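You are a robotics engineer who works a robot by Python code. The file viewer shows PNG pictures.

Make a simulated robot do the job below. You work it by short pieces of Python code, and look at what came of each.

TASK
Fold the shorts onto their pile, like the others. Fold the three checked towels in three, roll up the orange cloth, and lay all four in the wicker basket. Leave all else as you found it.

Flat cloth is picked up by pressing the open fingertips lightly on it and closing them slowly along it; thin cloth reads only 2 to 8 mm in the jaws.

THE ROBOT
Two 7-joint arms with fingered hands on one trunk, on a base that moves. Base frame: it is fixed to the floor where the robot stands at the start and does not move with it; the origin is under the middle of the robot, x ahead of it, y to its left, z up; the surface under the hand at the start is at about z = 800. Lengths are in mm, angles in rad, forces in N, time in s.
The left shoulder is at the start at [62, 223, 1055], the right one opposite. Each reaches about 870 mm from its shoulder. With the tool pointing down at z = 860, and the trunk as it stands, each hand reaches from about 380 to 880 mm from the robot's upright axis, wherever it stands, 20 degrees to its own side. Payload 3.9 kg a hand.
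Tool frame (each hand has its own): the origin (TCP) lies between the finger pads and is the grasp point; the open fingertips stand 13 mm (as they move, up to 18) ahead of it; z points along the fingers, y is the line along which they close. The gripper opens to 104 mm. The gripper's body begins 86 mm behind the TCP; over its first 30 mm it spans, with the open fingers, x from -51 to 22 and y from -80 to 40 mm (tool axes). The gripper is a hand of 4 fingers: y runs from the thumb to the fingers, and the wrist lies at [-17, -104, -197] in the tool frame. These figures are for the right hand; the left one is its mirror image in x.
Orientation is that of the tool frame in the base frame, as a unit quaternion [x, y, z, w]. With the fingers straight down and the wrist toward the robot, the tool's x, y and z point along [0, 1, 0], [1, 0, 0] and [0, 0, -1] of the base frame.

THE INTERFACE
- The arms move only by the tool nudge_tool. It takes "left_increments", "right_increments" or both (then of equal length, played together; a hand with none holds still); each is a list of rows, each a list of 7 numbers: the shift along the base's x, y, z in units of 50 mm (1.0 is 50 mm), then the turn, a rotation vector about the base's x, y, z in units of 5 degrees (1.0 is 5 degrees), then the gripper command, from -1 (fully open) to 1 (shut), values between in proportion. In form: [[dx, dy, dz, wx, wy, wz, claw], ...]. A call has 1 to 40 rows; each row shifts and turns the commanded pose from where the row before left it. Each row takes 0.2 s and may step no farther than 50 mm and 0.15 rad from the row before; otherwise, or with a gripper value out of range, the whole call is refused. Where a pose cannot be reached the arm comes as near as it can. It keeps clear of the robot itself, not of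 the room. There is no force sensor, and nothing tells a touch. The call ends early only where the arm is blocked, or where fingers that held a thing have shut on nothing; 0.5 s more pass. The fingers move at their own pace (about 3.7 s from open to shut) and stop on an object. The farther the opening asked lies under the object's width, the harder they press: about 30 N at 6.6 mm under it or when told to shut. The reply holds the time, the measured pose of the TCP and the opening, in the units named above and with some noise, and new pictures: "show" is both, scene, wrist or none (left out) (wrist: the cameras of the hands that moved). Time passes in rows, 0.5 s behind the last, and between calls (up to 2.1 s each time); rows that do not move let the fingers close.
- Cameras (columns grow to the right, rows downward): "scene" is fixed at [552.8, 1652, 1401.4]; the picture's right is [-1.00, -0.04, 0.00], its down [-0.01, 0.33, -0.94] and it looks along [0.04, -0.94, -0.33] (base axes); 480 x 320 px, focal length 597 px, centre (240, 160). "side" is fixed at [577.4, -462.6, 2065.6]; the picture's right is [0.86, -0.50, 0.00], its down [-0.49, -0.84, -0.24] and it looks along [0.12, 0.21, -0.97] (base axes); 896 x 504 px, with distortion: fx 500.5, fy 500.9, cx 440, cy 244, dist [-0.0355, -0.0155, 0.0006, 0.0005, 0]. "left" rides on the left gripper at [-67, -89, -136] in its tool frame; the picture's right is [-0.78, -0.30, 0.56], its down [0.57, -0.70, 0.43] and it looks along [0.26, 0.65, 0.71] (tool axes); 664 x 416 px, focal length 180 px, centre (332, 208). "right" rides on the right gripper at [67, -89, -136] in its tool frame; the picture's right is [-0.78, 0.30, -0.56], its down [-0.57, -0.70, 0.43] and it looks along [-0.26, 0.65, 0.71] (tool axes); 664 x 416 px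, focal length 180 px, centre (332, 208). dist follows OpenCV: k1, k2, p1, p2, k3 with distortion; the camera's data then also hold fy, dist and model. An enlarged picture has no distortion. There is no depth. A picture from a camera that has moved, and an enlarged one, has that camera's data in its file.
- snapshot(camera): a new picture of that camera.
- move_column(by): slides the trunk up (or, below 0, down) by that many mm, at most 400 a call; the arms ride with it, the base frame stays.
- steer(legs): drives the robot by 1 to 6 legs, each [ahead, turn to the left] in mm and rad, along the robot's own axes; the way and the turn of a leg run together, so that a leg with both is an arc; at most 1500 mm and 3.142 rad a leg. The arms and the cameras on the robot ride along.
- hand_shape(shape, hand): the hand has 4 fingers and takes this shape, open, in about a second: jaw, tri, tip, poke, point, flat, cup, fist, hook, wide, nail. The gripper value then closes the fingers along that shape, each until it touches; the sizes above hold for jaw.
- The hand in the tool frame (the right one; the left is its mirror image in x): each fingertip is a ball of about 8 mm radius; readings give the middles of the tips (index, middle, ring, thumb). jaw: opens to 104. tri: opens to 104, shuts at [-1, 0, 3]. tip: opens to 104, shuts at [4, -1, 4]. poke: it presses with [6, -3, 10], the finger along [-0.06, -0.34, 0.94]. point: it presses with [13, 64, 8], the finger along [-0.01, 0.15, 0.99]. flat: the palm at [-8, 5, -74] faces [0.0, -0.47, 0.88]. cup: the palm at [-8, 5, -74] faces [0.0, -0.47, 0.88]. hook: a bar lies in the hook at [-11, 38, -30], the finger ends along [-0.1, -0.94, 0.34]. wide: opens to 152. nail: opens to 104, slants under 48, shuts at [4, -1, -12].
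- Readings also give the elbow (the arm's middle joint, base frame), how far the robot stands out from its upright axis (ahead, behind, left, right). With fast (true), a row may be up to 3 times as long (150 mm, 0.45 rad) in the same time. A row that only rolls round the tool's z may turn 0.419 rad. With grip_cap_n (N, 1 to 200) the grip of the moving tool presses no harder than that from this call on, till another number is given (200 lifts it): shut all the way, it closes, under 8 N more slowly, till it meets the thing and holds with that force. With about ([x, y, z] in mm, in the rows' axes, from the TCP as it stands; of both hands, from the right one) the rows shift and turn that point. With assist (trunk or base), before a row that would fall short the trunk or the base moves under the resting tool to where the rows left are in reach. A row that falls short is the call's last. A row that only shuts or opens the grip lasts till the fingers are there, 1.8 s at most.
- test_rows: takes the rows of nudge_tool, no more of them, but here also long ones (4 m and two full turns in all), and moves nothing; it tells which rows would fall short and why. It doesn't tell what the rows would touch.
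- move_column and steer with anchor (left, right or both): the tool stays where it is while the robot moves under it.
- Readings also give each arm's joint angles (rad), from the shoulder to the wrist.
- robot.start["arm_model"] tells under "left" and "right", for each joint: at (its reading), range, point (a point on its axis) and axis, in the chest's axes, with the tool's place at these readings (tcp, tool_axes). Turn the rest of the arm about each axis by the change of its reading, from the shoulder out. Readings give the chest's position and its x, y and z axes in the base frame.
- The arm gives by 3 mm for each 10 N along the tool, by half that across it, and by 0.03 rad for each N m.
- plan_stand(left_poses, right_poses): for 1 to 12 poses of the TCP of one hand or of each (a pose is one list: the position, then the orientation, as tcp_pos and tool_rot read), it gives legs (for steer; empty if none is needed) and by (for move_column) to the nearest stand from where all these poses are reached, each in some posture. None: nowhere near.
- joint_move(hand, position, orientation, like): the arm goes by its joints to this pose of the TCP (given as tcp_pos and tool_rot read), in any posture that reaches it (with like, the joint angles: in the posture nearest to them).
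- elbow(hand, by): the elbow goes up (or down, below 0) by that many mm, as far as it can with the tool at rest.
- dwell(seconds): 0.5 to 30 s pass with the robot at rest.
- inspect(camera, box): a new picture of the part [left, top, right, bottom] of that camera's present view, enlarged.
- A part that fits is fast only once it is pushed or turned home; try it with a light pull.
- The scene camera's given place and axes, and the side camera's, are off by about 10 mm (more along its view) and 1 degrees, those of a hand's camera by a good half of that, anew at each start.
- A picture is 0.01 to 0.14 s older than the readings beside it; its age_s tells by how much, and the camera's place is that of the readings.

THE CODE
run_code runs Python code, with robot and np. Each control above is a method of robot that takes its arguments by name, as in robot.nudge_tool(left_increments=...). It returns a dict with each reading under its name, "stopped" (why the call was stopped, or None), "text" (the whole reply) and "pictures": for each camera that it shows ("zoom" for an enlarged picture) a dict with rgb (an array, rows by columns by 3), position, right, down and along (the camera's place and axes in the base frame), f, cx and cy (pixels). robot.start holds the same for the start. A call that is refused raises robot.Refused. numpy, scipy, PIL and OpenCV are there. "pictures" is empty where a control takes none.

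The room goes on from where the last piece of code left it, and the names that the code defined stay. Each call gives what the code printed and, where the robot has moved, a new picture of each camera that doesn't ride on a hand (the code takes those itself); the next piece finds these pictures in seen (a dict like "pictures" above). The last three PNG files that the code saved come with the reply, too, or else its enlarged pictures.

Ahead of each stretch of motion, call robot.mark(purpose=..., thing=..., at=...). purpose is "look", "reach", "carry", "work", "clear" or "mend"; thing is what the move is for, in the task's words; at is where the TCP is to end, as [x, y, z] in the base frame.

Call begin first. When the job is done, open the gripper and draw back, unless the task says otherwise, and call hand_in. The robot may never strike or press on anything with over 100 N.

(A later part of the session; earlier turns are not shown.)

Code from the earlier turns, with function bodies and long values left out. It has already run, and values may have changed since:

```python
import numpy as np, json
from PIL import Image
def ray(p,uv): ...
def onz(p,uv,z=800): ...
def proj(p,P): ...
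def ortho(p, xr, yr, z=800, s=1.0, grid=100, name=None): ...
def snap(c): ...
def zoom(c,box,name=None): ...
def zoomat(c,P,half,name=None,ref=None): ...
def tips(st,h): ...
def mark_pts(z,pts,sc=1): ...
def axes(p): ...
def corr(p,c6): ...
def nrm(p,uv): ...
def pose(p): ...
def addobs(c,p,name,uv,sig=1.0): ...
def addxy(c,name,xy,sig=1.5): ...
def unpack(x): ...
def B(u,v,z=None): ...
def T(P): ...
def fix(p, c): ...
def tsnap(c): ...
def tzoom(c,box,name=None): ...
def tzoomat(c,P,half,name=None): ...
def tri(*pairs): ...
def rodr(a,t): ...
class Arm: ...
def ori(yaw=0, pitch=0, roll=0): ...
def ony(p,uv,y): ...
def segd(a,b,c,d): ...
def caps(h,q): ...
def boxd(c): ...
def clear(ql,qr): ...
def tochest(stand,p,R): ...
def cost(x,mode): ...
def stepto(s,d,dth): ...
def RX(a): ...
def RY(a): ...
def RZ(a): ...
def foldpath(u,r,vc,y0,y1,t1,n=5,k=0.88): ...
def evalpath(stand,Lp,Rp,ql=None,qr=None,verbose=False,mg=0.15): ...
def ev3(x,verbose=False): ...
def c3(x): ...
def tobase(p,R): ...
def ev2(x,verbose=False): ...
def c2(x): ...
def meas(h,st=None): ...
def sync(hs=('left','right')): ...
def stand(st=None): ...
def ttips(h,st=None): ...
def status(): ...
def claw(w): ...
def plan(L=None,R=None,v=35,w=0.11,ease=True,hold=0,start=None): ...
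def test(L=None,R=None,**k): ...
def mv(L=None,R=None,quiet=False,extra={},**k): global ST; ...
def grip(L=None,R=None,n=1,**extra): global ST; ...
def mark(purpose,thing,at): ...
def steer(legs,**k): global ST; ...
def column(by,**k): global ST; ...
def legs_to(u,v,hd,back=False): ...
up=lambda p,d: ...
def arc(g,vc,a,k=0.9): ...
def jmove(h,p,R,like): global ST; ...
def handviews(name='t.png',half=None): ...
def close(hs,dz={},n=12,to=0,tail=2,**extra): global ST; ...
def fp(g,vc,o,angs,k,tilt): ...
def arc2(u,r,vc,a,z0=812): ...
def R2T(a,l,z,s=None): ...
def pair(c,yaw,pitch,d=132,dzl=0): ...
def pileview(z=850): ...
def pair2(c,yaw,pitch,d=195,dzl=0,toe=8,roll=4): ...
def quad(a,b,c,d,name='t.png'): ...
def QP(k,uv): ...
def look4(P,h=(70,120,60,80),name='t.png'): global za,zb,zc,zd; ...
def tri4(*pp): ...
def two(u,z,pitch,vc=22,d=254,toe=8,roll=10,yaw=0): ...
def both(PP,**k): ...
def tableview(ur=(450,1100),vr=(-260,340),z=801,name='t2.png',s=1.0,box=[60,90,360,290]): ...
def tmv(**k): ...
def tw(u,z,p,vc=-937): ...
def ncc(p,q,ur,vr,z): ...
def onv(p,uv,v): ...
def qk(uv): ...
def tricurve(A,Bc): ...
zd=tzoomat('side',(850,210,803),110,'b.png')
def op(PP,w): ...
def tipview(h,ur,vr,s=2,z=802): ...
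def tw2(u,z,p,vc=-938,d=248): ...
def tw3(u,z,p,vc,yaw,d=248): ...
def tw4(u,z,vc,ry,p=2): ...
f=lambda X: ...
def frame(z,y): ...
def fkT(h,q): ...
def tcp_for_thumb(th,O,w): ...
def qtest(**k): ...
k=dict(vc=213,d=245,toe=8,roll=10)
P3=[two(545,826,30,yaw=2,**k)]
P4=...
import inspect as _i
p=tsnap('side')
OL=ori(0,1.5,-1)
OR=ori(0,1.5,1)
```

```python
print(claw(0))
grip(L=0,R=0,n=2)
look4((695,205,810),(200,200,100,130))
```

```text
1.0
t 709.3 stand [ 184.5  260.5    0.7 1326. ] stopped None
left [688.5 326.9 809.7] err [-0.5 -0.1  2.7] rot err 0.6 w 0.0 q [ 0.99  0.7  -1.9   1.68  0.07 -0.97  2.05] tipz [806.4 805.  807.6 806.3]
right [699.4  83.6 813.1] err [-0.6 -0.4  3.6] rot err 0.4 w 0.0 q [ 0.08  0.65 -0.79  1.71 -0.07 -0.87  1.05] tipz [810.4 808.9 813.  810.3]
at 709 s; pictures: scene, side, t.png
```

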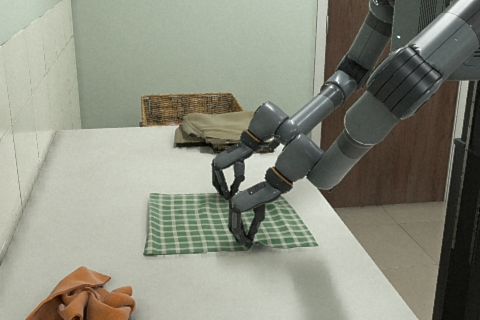

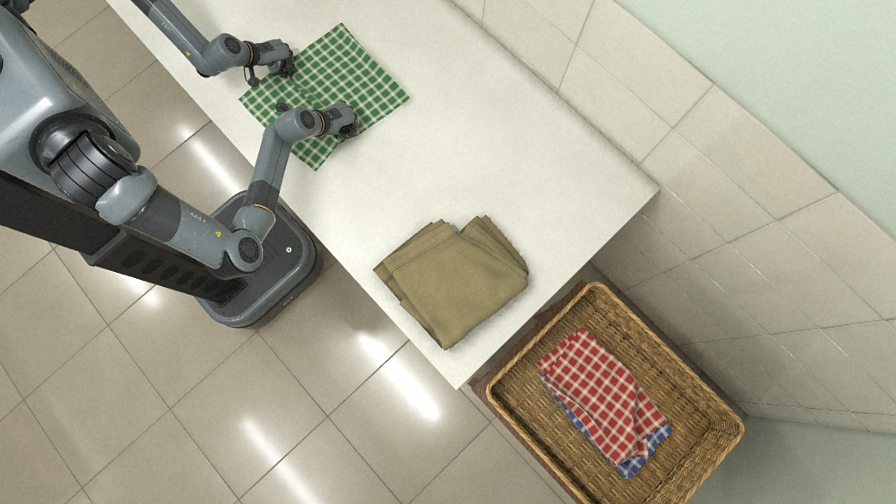

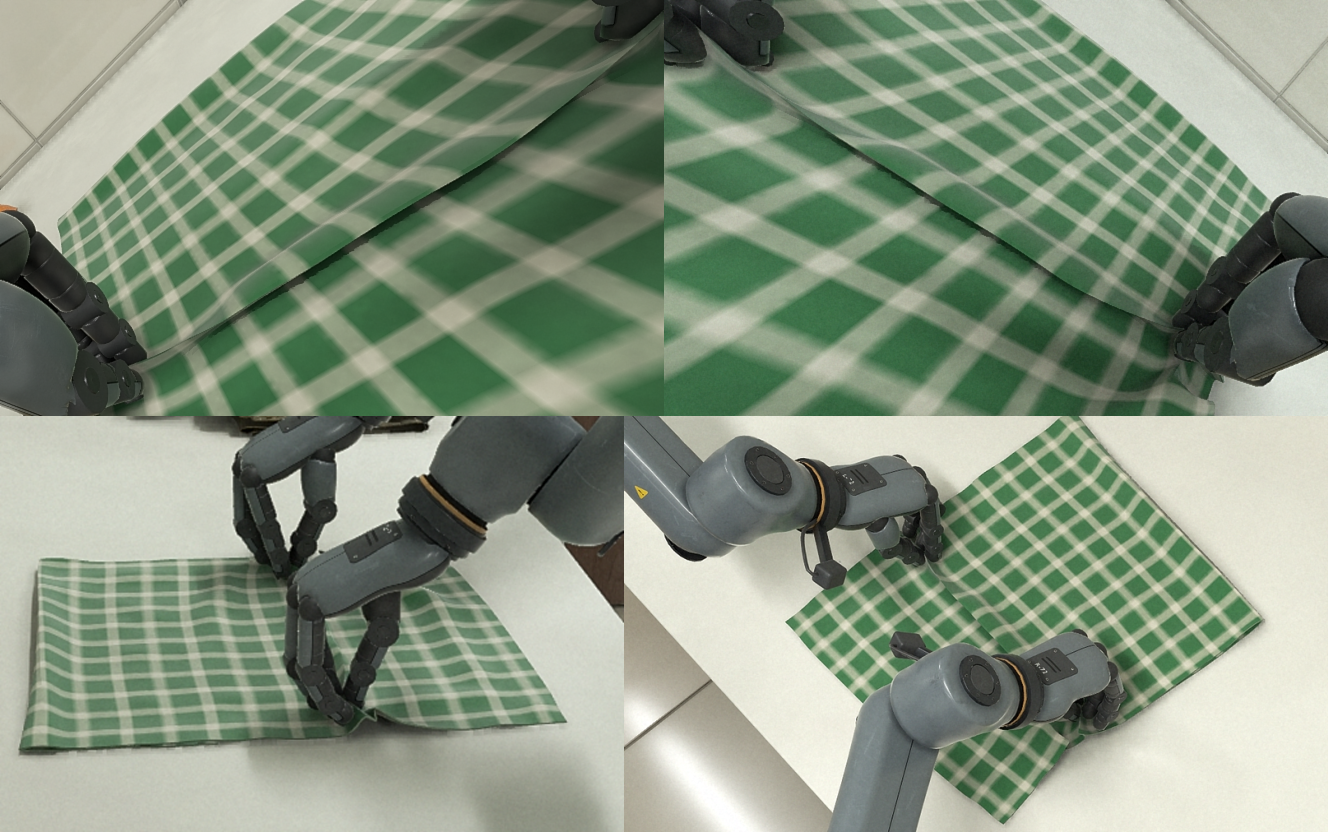

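```python
mark('work','green checked towel',(715,210,1275))
def tg(u,z,p,vc=210,d=244): return two(u,z,p,vc=vc,d=d,toe=0,roll=1)
mv(**both([tg(700,890,3,vc=206)]),v=30)
look4((700,205,850),(200,200,100,130))
```

```text
t 710.8 stand [ 186.2  260.4    0.7 1325.7] stopped None
left [699.6 327.7 890.4] err [-0.4 -0.3  0.4] rot err 0.5 w 0.0 q [ 1.12  0.84 -1.86  1.92  0.19 -1.06  1.97] tipz [886.2 885.2 888.4 886.4]
right [699.1  82.4 890.3] err [-0.9 -1.6  0.3] rot err 0.1 w 0.0 q [ 0.08  0.76 -0.74  1.97  0.03 -1.03  1.03] tipz [887.5 886.  890.1 886.9]
at 711 s; pictures: scene, side, t.png
```

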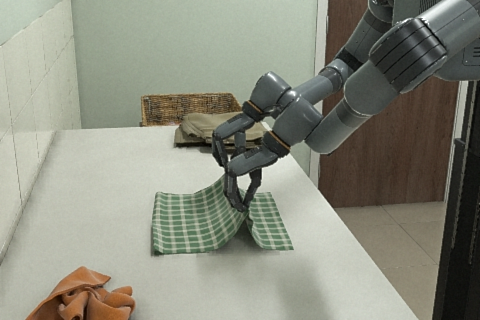

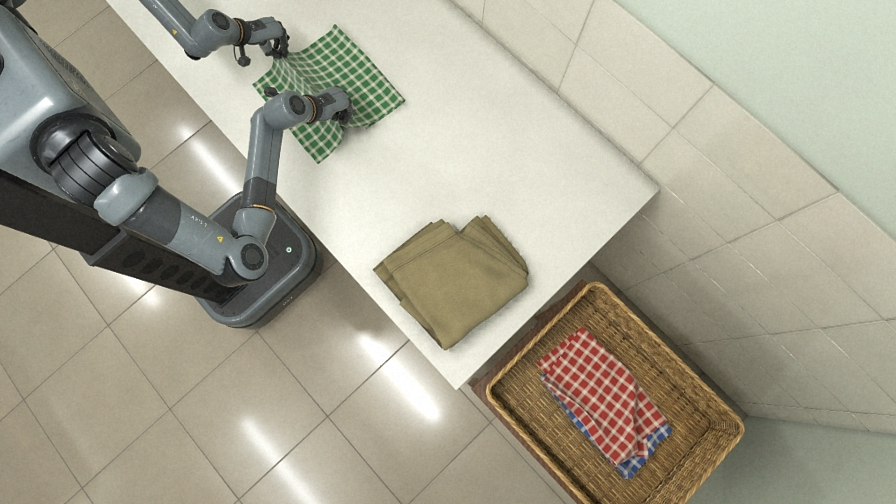

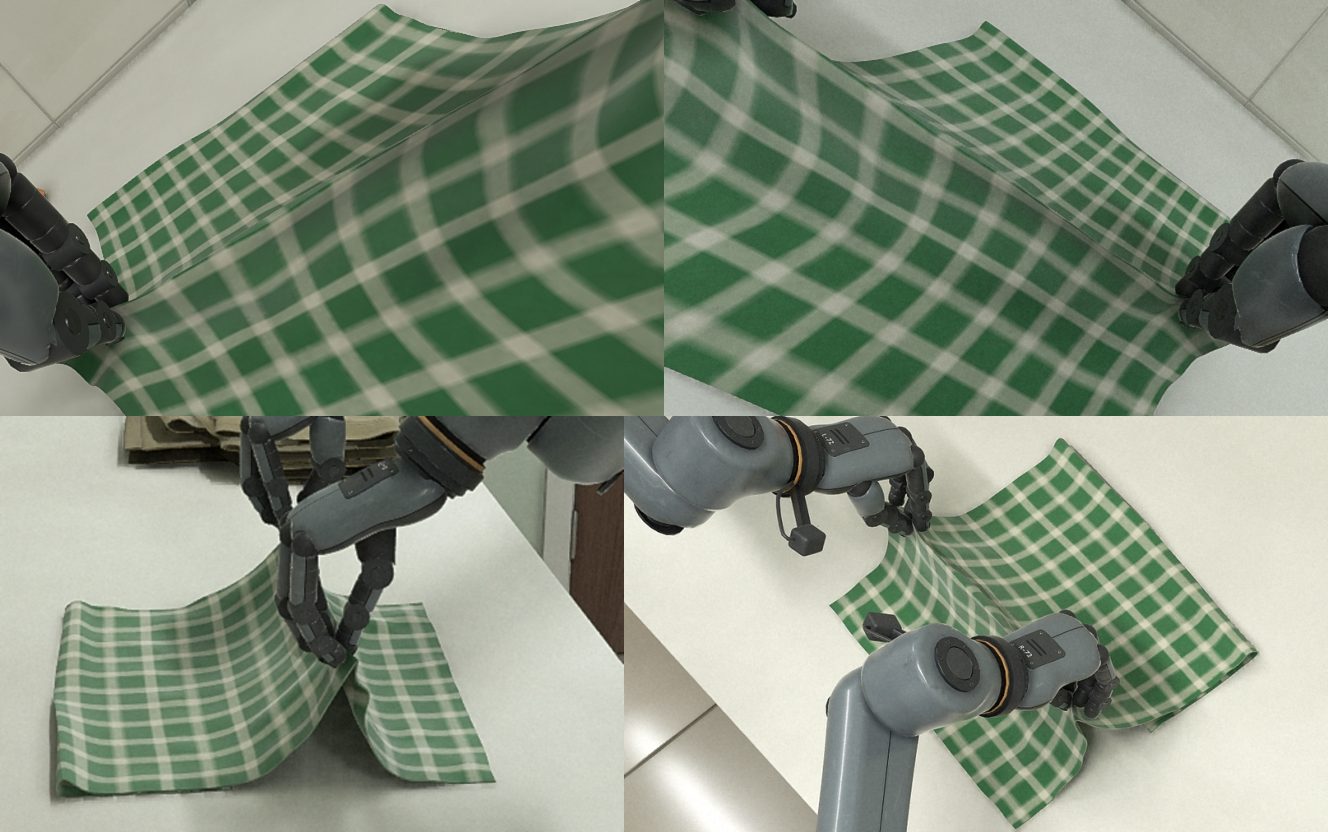

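```python
mv(**both([tg(715,1000,6),tg(720,1150,11,215),tg(715,1275,15,220)]),v=35)
look4((715,220,1080),(250,250,170,200))
```

```text
t 713.9 stand [ 186.   260.4    0.7 1325.9] stopped None
left [ 713.6  342.2 1276. ] err [-1.4  0.2  1. ] rot err 0.6 w 0.0 q [ 1.72  1.33 -1.44  2.44  0.94 -1.31  1.62] tipz [1272.1 1271.8 1274.3 1269.6]
right [ 714.    96.6 1275.8] err [-1.  -1.4  0.8] rot err 0.2 w 0.0 q [ 0.64  0.85 -0.31  2.43  0.58 -1.8   0.95] tipz [1273.1 1271.8 1275.7 1270.2]
at 715 s; pictures: scene, side, t.png
```

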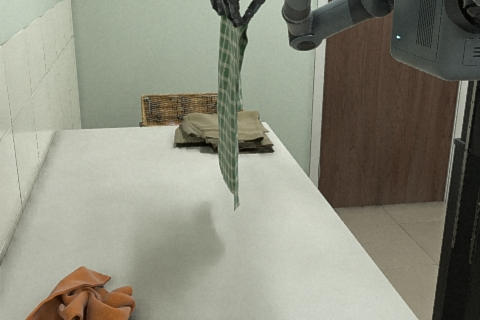

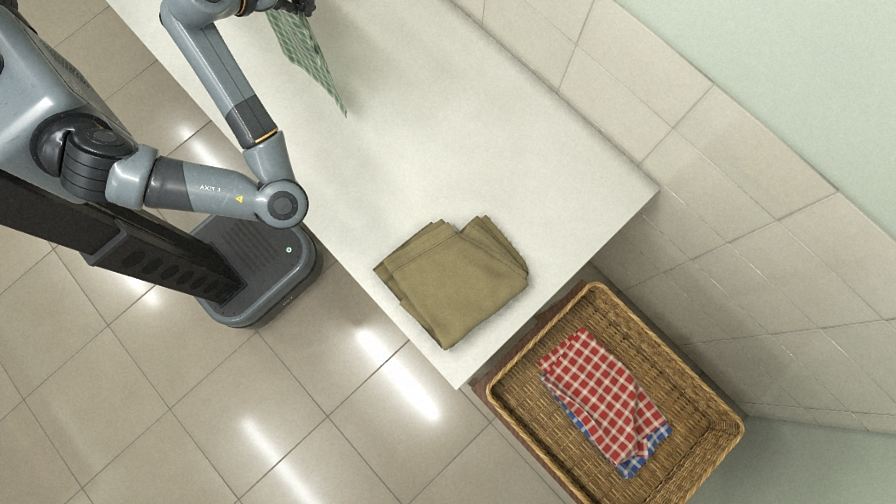

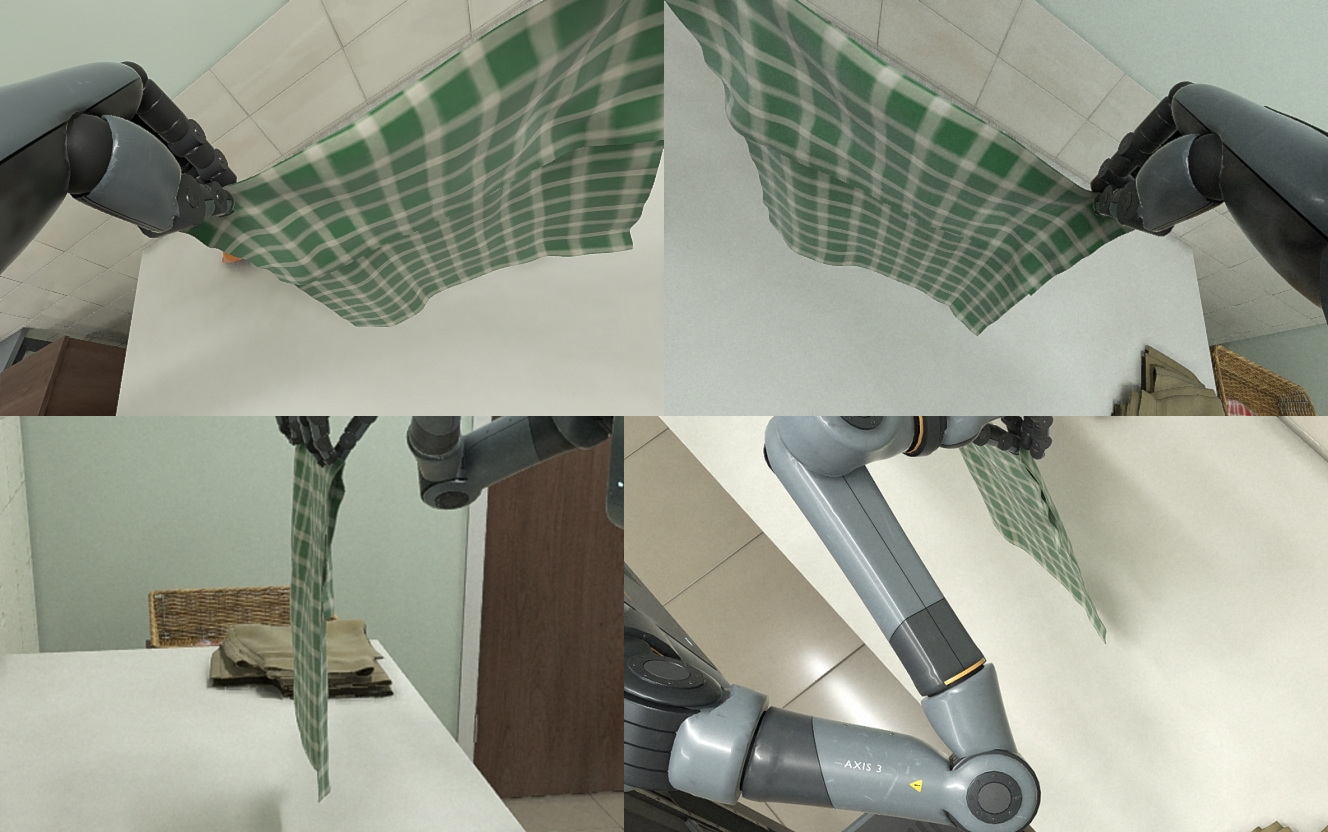

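```python
print(legs_to(170,-890,0))
p=tsnap('side'); ortho(p,(450,950),(-1250,-620),684,1.5,50,'o.png')
```

```text
[(0, np.float64(-91.46169663161773)), (np.float64(1150.535094660172), 0), (0, np.float64(90.79468683490757))]
at 716 s; pictures: o.png
```

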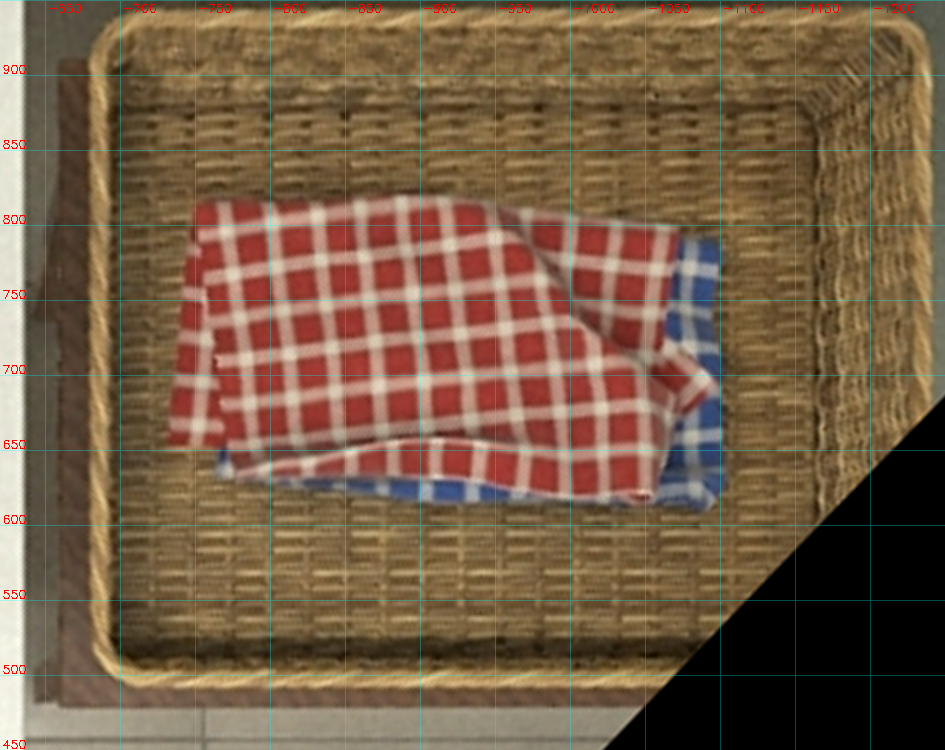

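```python
mark('carry','green checked towel',(690,-930,1275))
steer(legs_to(170,-895,0))
look4((690,-930,1000),(250,250,170,200))
```

```text
t 730.5 stand [ 171.1 -895.6   -1.4 1325.9] stopped None
left [ 702.  -833.1 1275.8] err [0. 0. 0.] rot err 0.0 w 0.0 q [ 1.71  1.33 -1.44  2.44  0.93 -1.31  1.63] tipz [1272.  1270.7 1273.9 1269.3]
right [  692.9 -1078.   1275.6] err [0. 0. 0.] rot err 0.0 w 0.0 q [ 0.64  0.85 -0.31  2.43  0.58 -1.8   0.95] tipz [1272.9 1272.3 1275.5 1269.8]
at 732 s; pictures: scene, side, t.png
```

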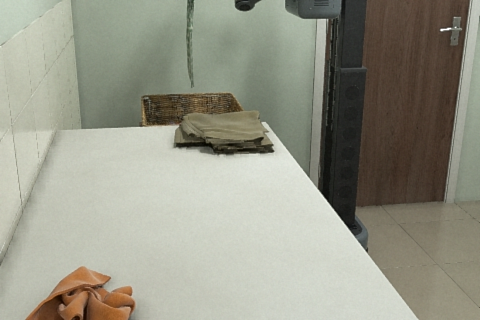

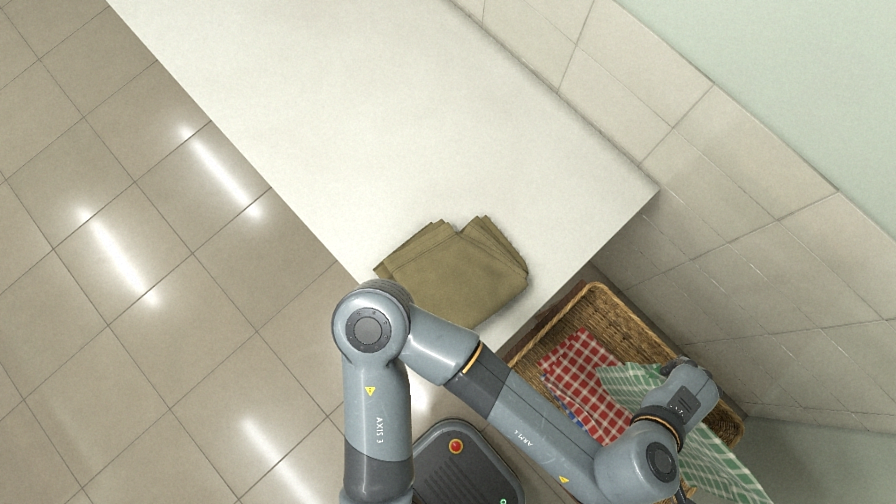

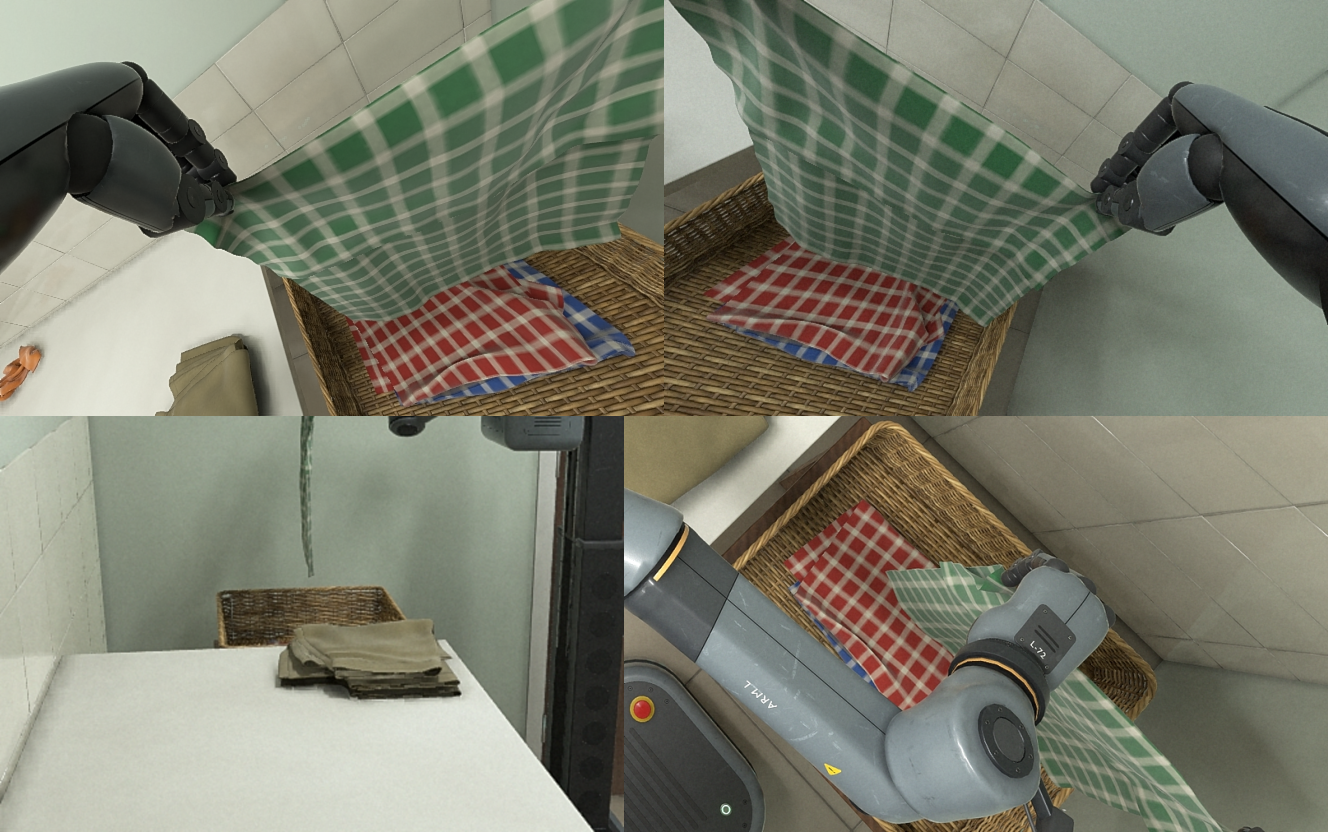

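```python
def tg(u,z,p,vc=-918,d=245,yaw=0): return two(u,z,p,vc=vc,d=d,toe=0,roll=1,yaw=yaw)
mark('carry','green checked towel',(632,-918,1092))
tmv(**both([tg(660,1180,9,-930),tg(632,1092,5)]),v=28)
look4((632,-918,760),(200,200,100,130))
```

```text
9 rows: every row is in reach
left fingertips at the last pose, as now bent (base frame): [[794.0, -643.0, 1088.0], [793.0, -625.0, 1086.0], [786.0, -608.0, 1091.0], [779.0, -637.0, 1088.0]]
right fingertips at the last pose, as now bent (base frame): [[844.0, -868.0, 1090.0], [850.0, -886.0, 1088.0], [852.0, -904.0, 1092.0], [837.0, -880.0, 1088.0]]
t 734.7 stand [ 171.  -895.9   -1.4 1325.8] stopped None
left [ 631.7 -795.9 1092. ] err [-0.3 -0.4  0. ] rot err 0.3 w 0.0 q [ 0.43  0.9  -0.83  2.5   0.24 -1.65  1.26] tipz [1087.9 1086.  1090.  1087.5]
right [  632.2 -1040.8  1092.5] err [ 0.2 -0.3  0.5] rot err 0.2 w 0.0 q [ 0.27  0.83 -0.65  2.49  0.24 -1.6   1.04] tipz [1089.7 1087.2 1092.4 1088.8]
at 735 s; pictures: scene, side, t.png
```

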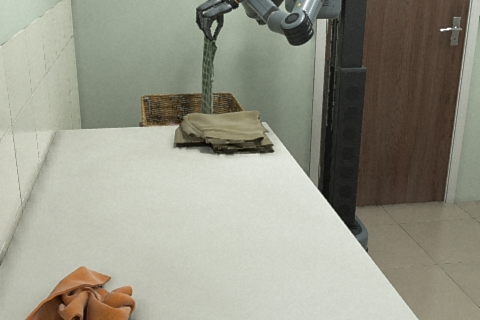

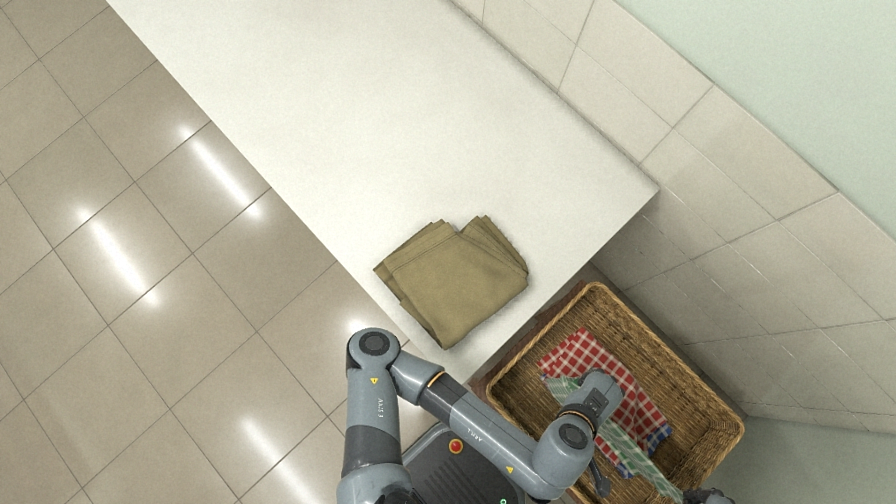

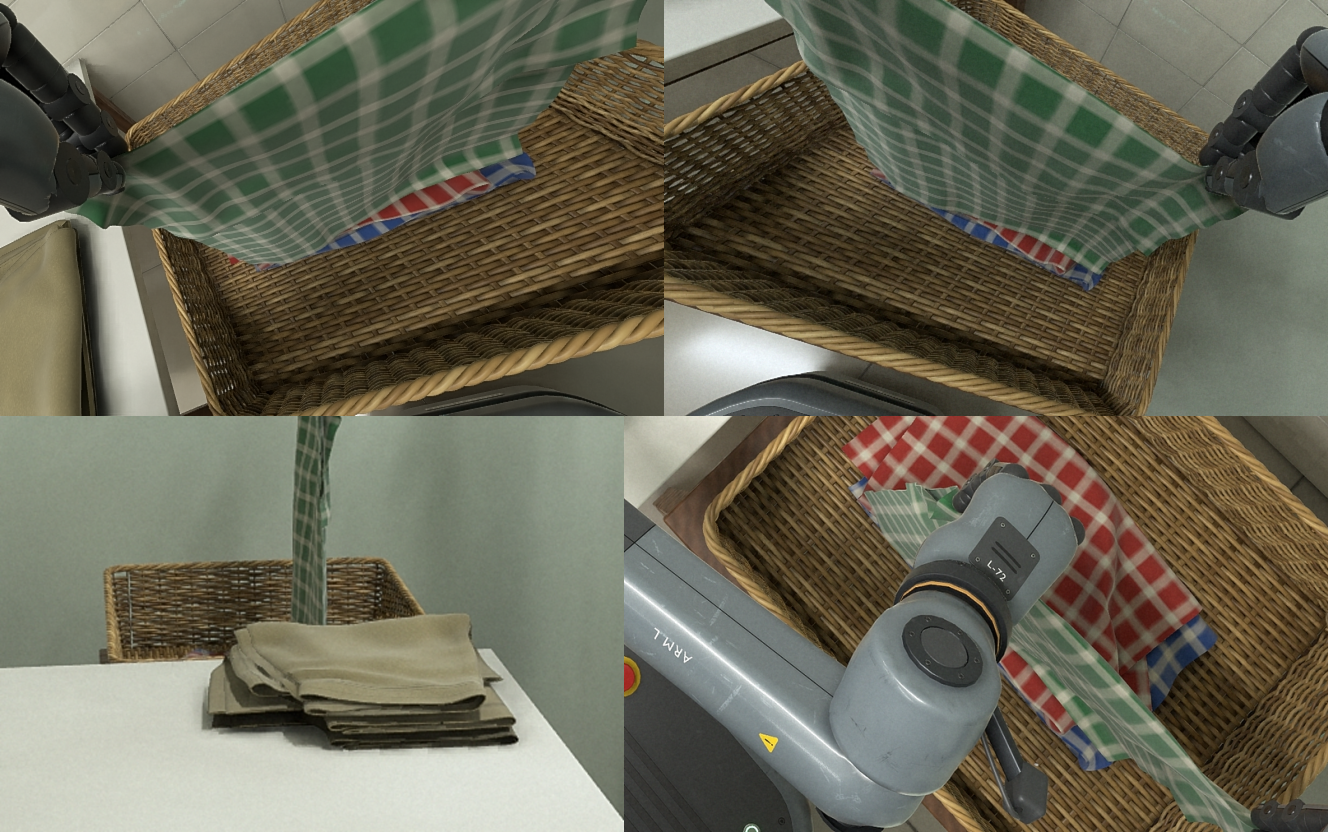

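```python
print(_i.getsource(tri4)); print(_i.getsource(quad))
print(tri4((519,138),(1104,271)))
print(tri4((519,138),(1104,271),(1116,760)))
print(onz(zd,866-624,492-416,705), onz(zd,1116-624,760-416,705))
```

```text
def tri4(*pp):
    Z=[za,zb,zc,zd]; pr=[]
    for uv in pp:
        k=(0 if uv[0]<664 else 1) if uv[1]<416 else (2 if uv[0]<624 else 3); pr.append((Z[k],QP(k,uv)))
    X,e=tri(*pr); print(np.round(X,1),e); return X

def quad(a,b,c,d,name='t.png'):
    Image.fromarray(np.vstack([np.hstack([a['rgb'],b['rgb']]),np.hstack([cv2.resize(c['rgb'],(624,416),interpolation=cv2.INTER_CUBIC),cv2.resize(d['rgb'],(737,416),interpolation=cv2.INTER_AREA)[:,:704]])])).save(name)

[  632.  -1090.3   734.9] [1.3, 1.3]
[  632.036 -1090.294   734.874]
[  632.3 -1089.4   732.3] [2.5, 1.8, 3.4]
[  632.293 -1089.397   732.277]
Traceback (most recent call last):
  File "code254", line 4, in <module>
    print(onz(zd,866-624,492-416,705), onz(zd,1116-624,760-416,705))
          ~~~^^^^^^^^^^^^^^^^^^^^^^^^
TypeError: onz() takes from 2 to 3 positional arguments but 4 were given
at 735 s; pictures: none, as the robot has not moved
```

```python
print(onz(zd,QP(3,(866,492)),722))
look4((632,-780,720),(60,60,60,40))
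```

```text
[ 637.03  -771.032  722.   ]
at 735 s; pictures: t.png
```

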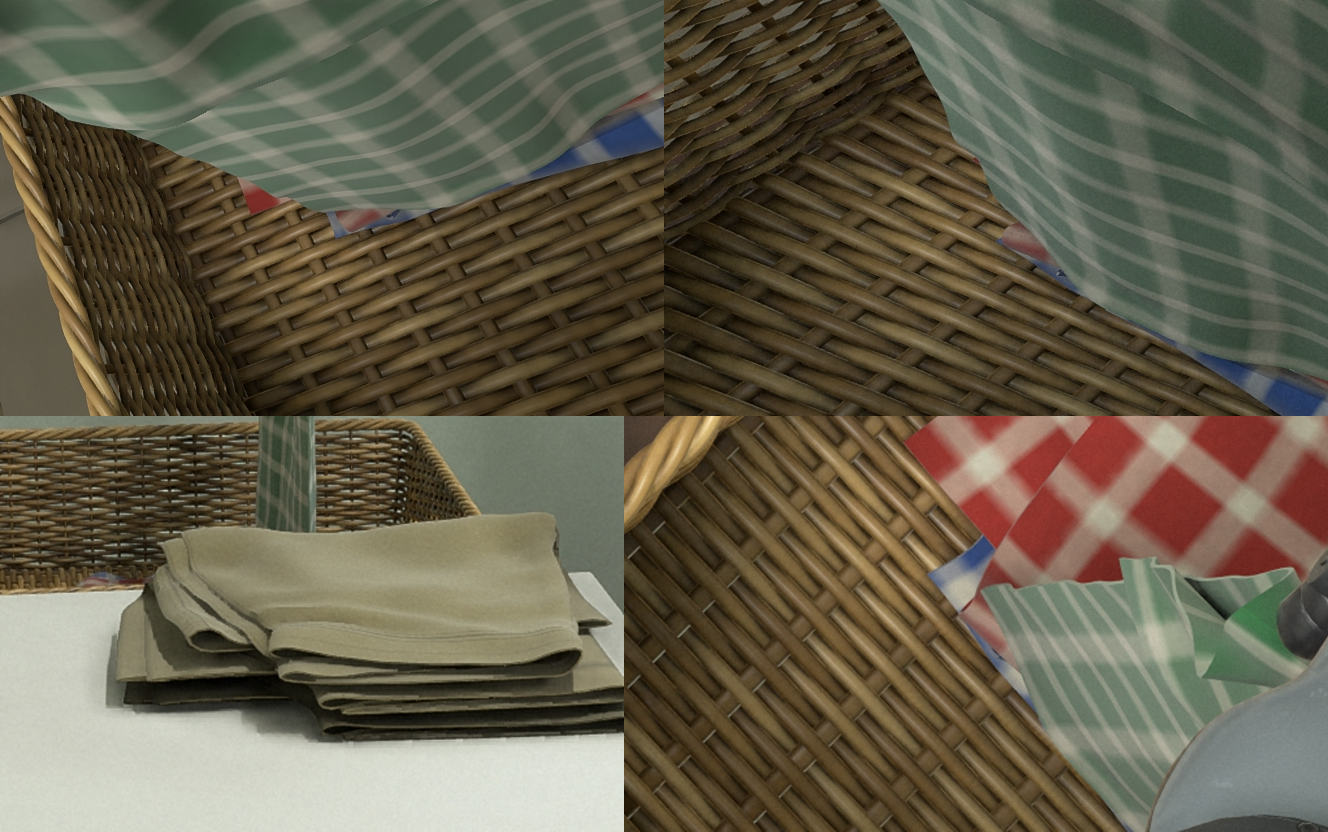

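```python
mark('work','green checked towel',(826,-914,880))
def tg(u,z,p,vc=-914,d=245,yaw=0): return two(u,z,p,vc=vc,d=d,toe=0,roll=1,yaw=yaw)
tmv(**both([tg(632,1058,4,-916),tg(652,1024,3),tg(732,954,2),tg(826,880,2)]),v=20)
look4((750,-918,720),(220,220,100,110))
```

```text
17 rows: every row is in reach
left fingertips at the last pose, as now bent (base frame): [[982.0, -596.0, 876.0], [981.0, -578.0, 874.0], [974.0, -561.0, 878.0], [967.0, -590.0, 876.0]]
right fingertips at the last pose, as now bent (base frame): [[1032.0, -822.0, 877.0], [1038.0, -839.0, 875.0], [1040.0, -857.0, 880.0], [1026.0, -834.0, 877.0]]
t 740.0 stand [ 171.  -895.9   -1.4 1326. ] stopped None
left [ 825.9 -791.1  879.9] err [-0.1  0.4 -0.1] rot err 0.3 w 0.0 q [ 0.62  0.57 -1.01  1.41  0.23 -0.95  1.14] tipz [875.7 873.7 877.9 876. ]
right [  826.1 -1036.1   880.8] err [0.1 0.4 0.8] rot err 0.3 w 0.0 q [ 0.55  0.49 -0.85  1.37  0.22 -0.94  0.94] tipz [878.1 875.3 880.5 877.5]
at 740 s; pictures: scene, side, t.png
```

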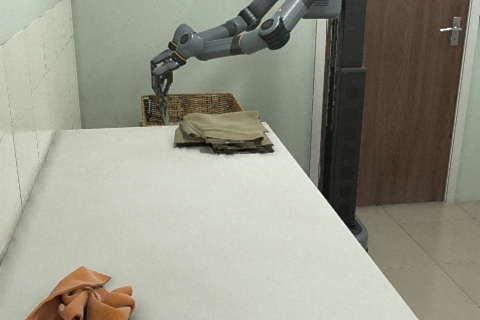

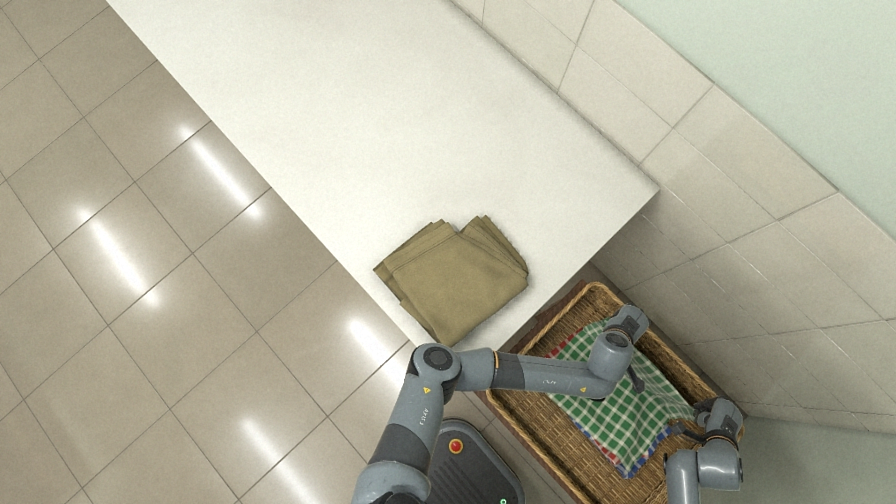

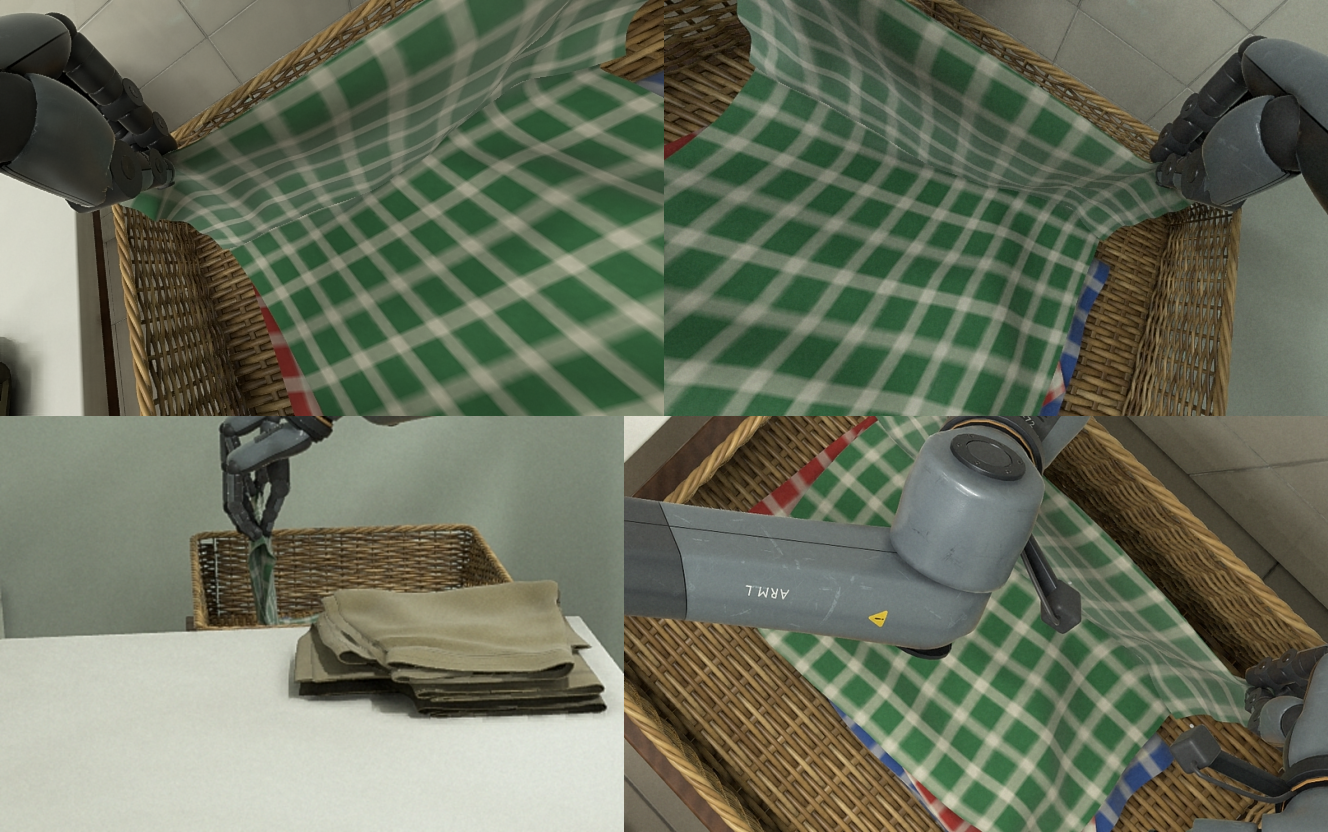

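```python
print(tri4((234,247),(754,66)))
print(tri4((600,67),(1098,241),(1167,714)))
p=tsnap('side'); ortho(p,(480,950),(-1200,-660),690,1.6,50,'o.png')
```

```text
[ 801.1 -760.6  722.6] [0.9, 0.9]
[ 801.092 -760.643  722.62 ]
[  808.  -1072.9   687.1] [1.4, 1.3, 0.6]
[  808.007 -1072.913   687.057]
at 740 s; pictures: o.png
```

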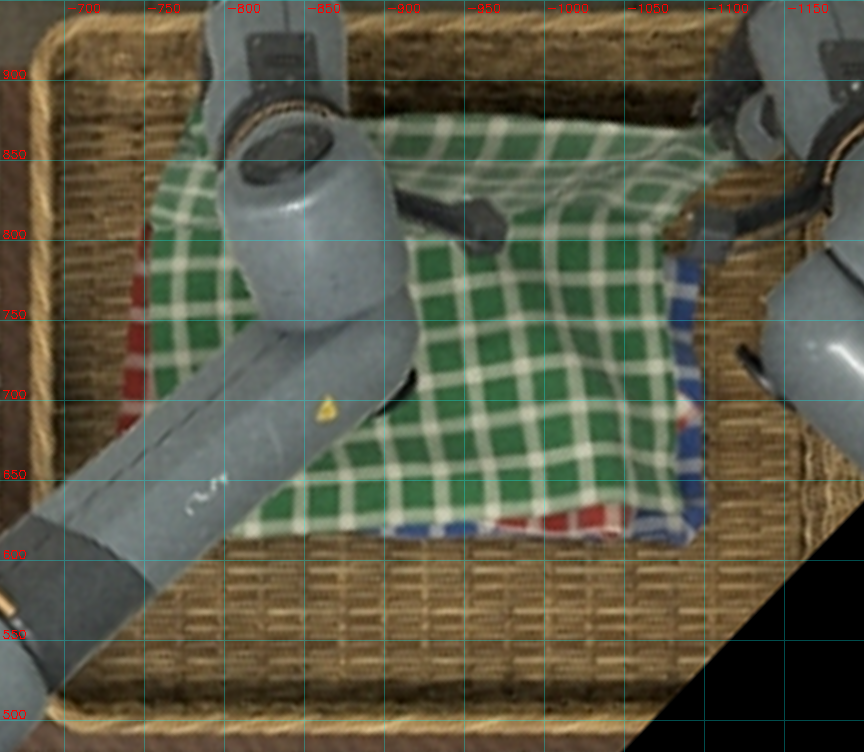

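```python
mark('work','green checked towel',(626,-924,712))
tmv(**both([tg(818,862,2,-914,yaw=1),tg(810,840,2,-914,yaw=2),tg(770,843,2,-916,yaw=2),tg(725,826,2,-919,yaw=2),tg(680,789,2,-921,yaw=2),tg(647,749,2,-923,yaw=2),tg(626,713,2,-924,yaw=2)]),v=18)
look4((700,-918,700),(260,260,100,110))
p=tsnap('side'); ortho(p,(480,950),(-1200,-660),695,1.6,50,'o.png')
```

```text
18 rows: every row is in reach
left fingertips at the last pose, as now bent (base frame): [[785.0, -651.0, 709.0], [784.0, -633.0, 707.0], [776.0, -616.0, 711.0], [770.0, -646.0, 709.0]]
right fingertips at the last pose, as now bent (base frame): [[843.0, -875.0, 710.0], [850.0, -892.0, 708.0], [852.0, -910.0, 713.0], [837.0, -887.0, 710.0]]
t 744.1 stand [ 171.  -896.1   -1.4 1325.8] stopped None
left [ 621.  -802.   712.2] err [-0.7 -0.4 -0.8] rot err 0.1 w 0.0 q [ 0.16  0.52 -1.15  1.42 -0.42 -0.83  1.59] tipz [708.  705.9 710.1 708.4]
right [  630.4 -1046.6   713.3] err [ 0.1 -0.2  0.3] rot err 0.1 w 0.0 q [ 0.04  0.51 -0.92  1.41 -0.37 -0.64  1.26] tipz [710.5 707.9 713.1 710.6]
at 744 s; pictures: scene, side, t.png, o.png
```

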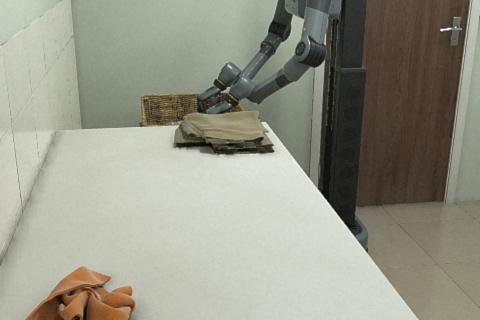

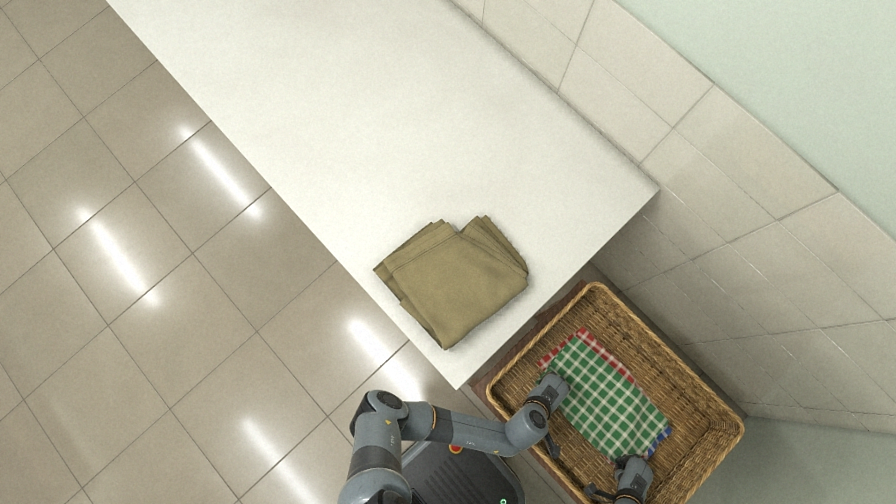

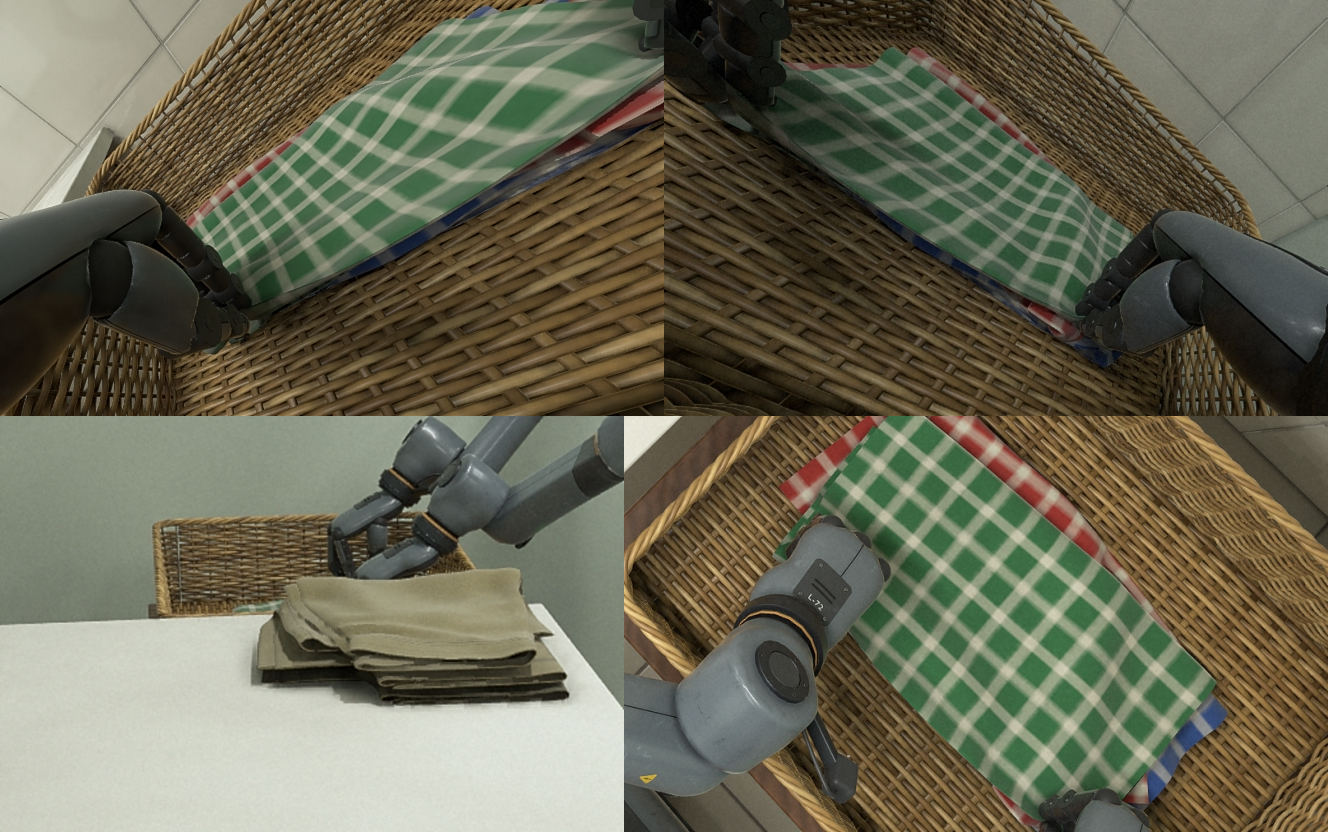

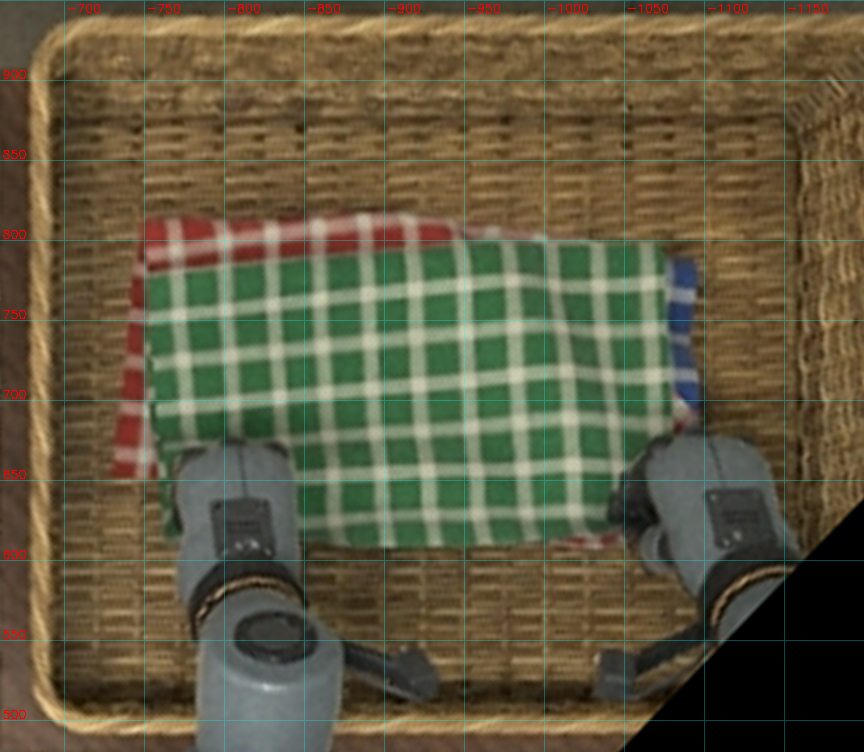

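```python
mark('clear','green checked towel',(620,-924,745))
grip(L=44,R=44,n=1)
mv(**both(op([tg(618,745,3,-924,yaw=2)],44)),v=12)
look4((640,-918,710),(300,300,100,110))
```

```text
t 745.5 stand [ 170.9 -896.    -1.4 1325.8] stopped None
left [ 620.8 -801.4  712.5] err [-1.   0.2 -0.5] rot err 0.1 w 44.5 q [ 0.16  0.53 -1.14  1.42 -0.42 -0.83  1.59] tipz [709.5 709.3 713.5 709.7]
right [  630.4 -1046.6   713.5] err [ 0.1 -0.2  0.5] rot err 0.1 w 43.4 q [ 0.04  0.51 -0.92  1.41 -0.37 -0.64  1.26] tipz [710.8 710.7 713.3 710.5]
t 746.9 stand [ 170.8 -895.8   -1.4 1326.6] stopped None
left [ 613.  -801.5  744.9] err [-0.8  0.1 -0.1] rot err 0.3 w 44.5 q [ 0.13  0.59 -1.14  1.57 -0.41 -0.91  1.56] tipz [742.4 742.4 746.6 741.5]
right [  622.4 -1047.    745.5] err [ 0.1 -0.6  0.5] rot err 0.3 w 43.4 q [ 0.    0.57 -0.91  1.57 -0.36 -0.72  1.23] tipz [743.3 743.3 745.9 742. ]
at 747 s; pictures: scene, side, t.png
```

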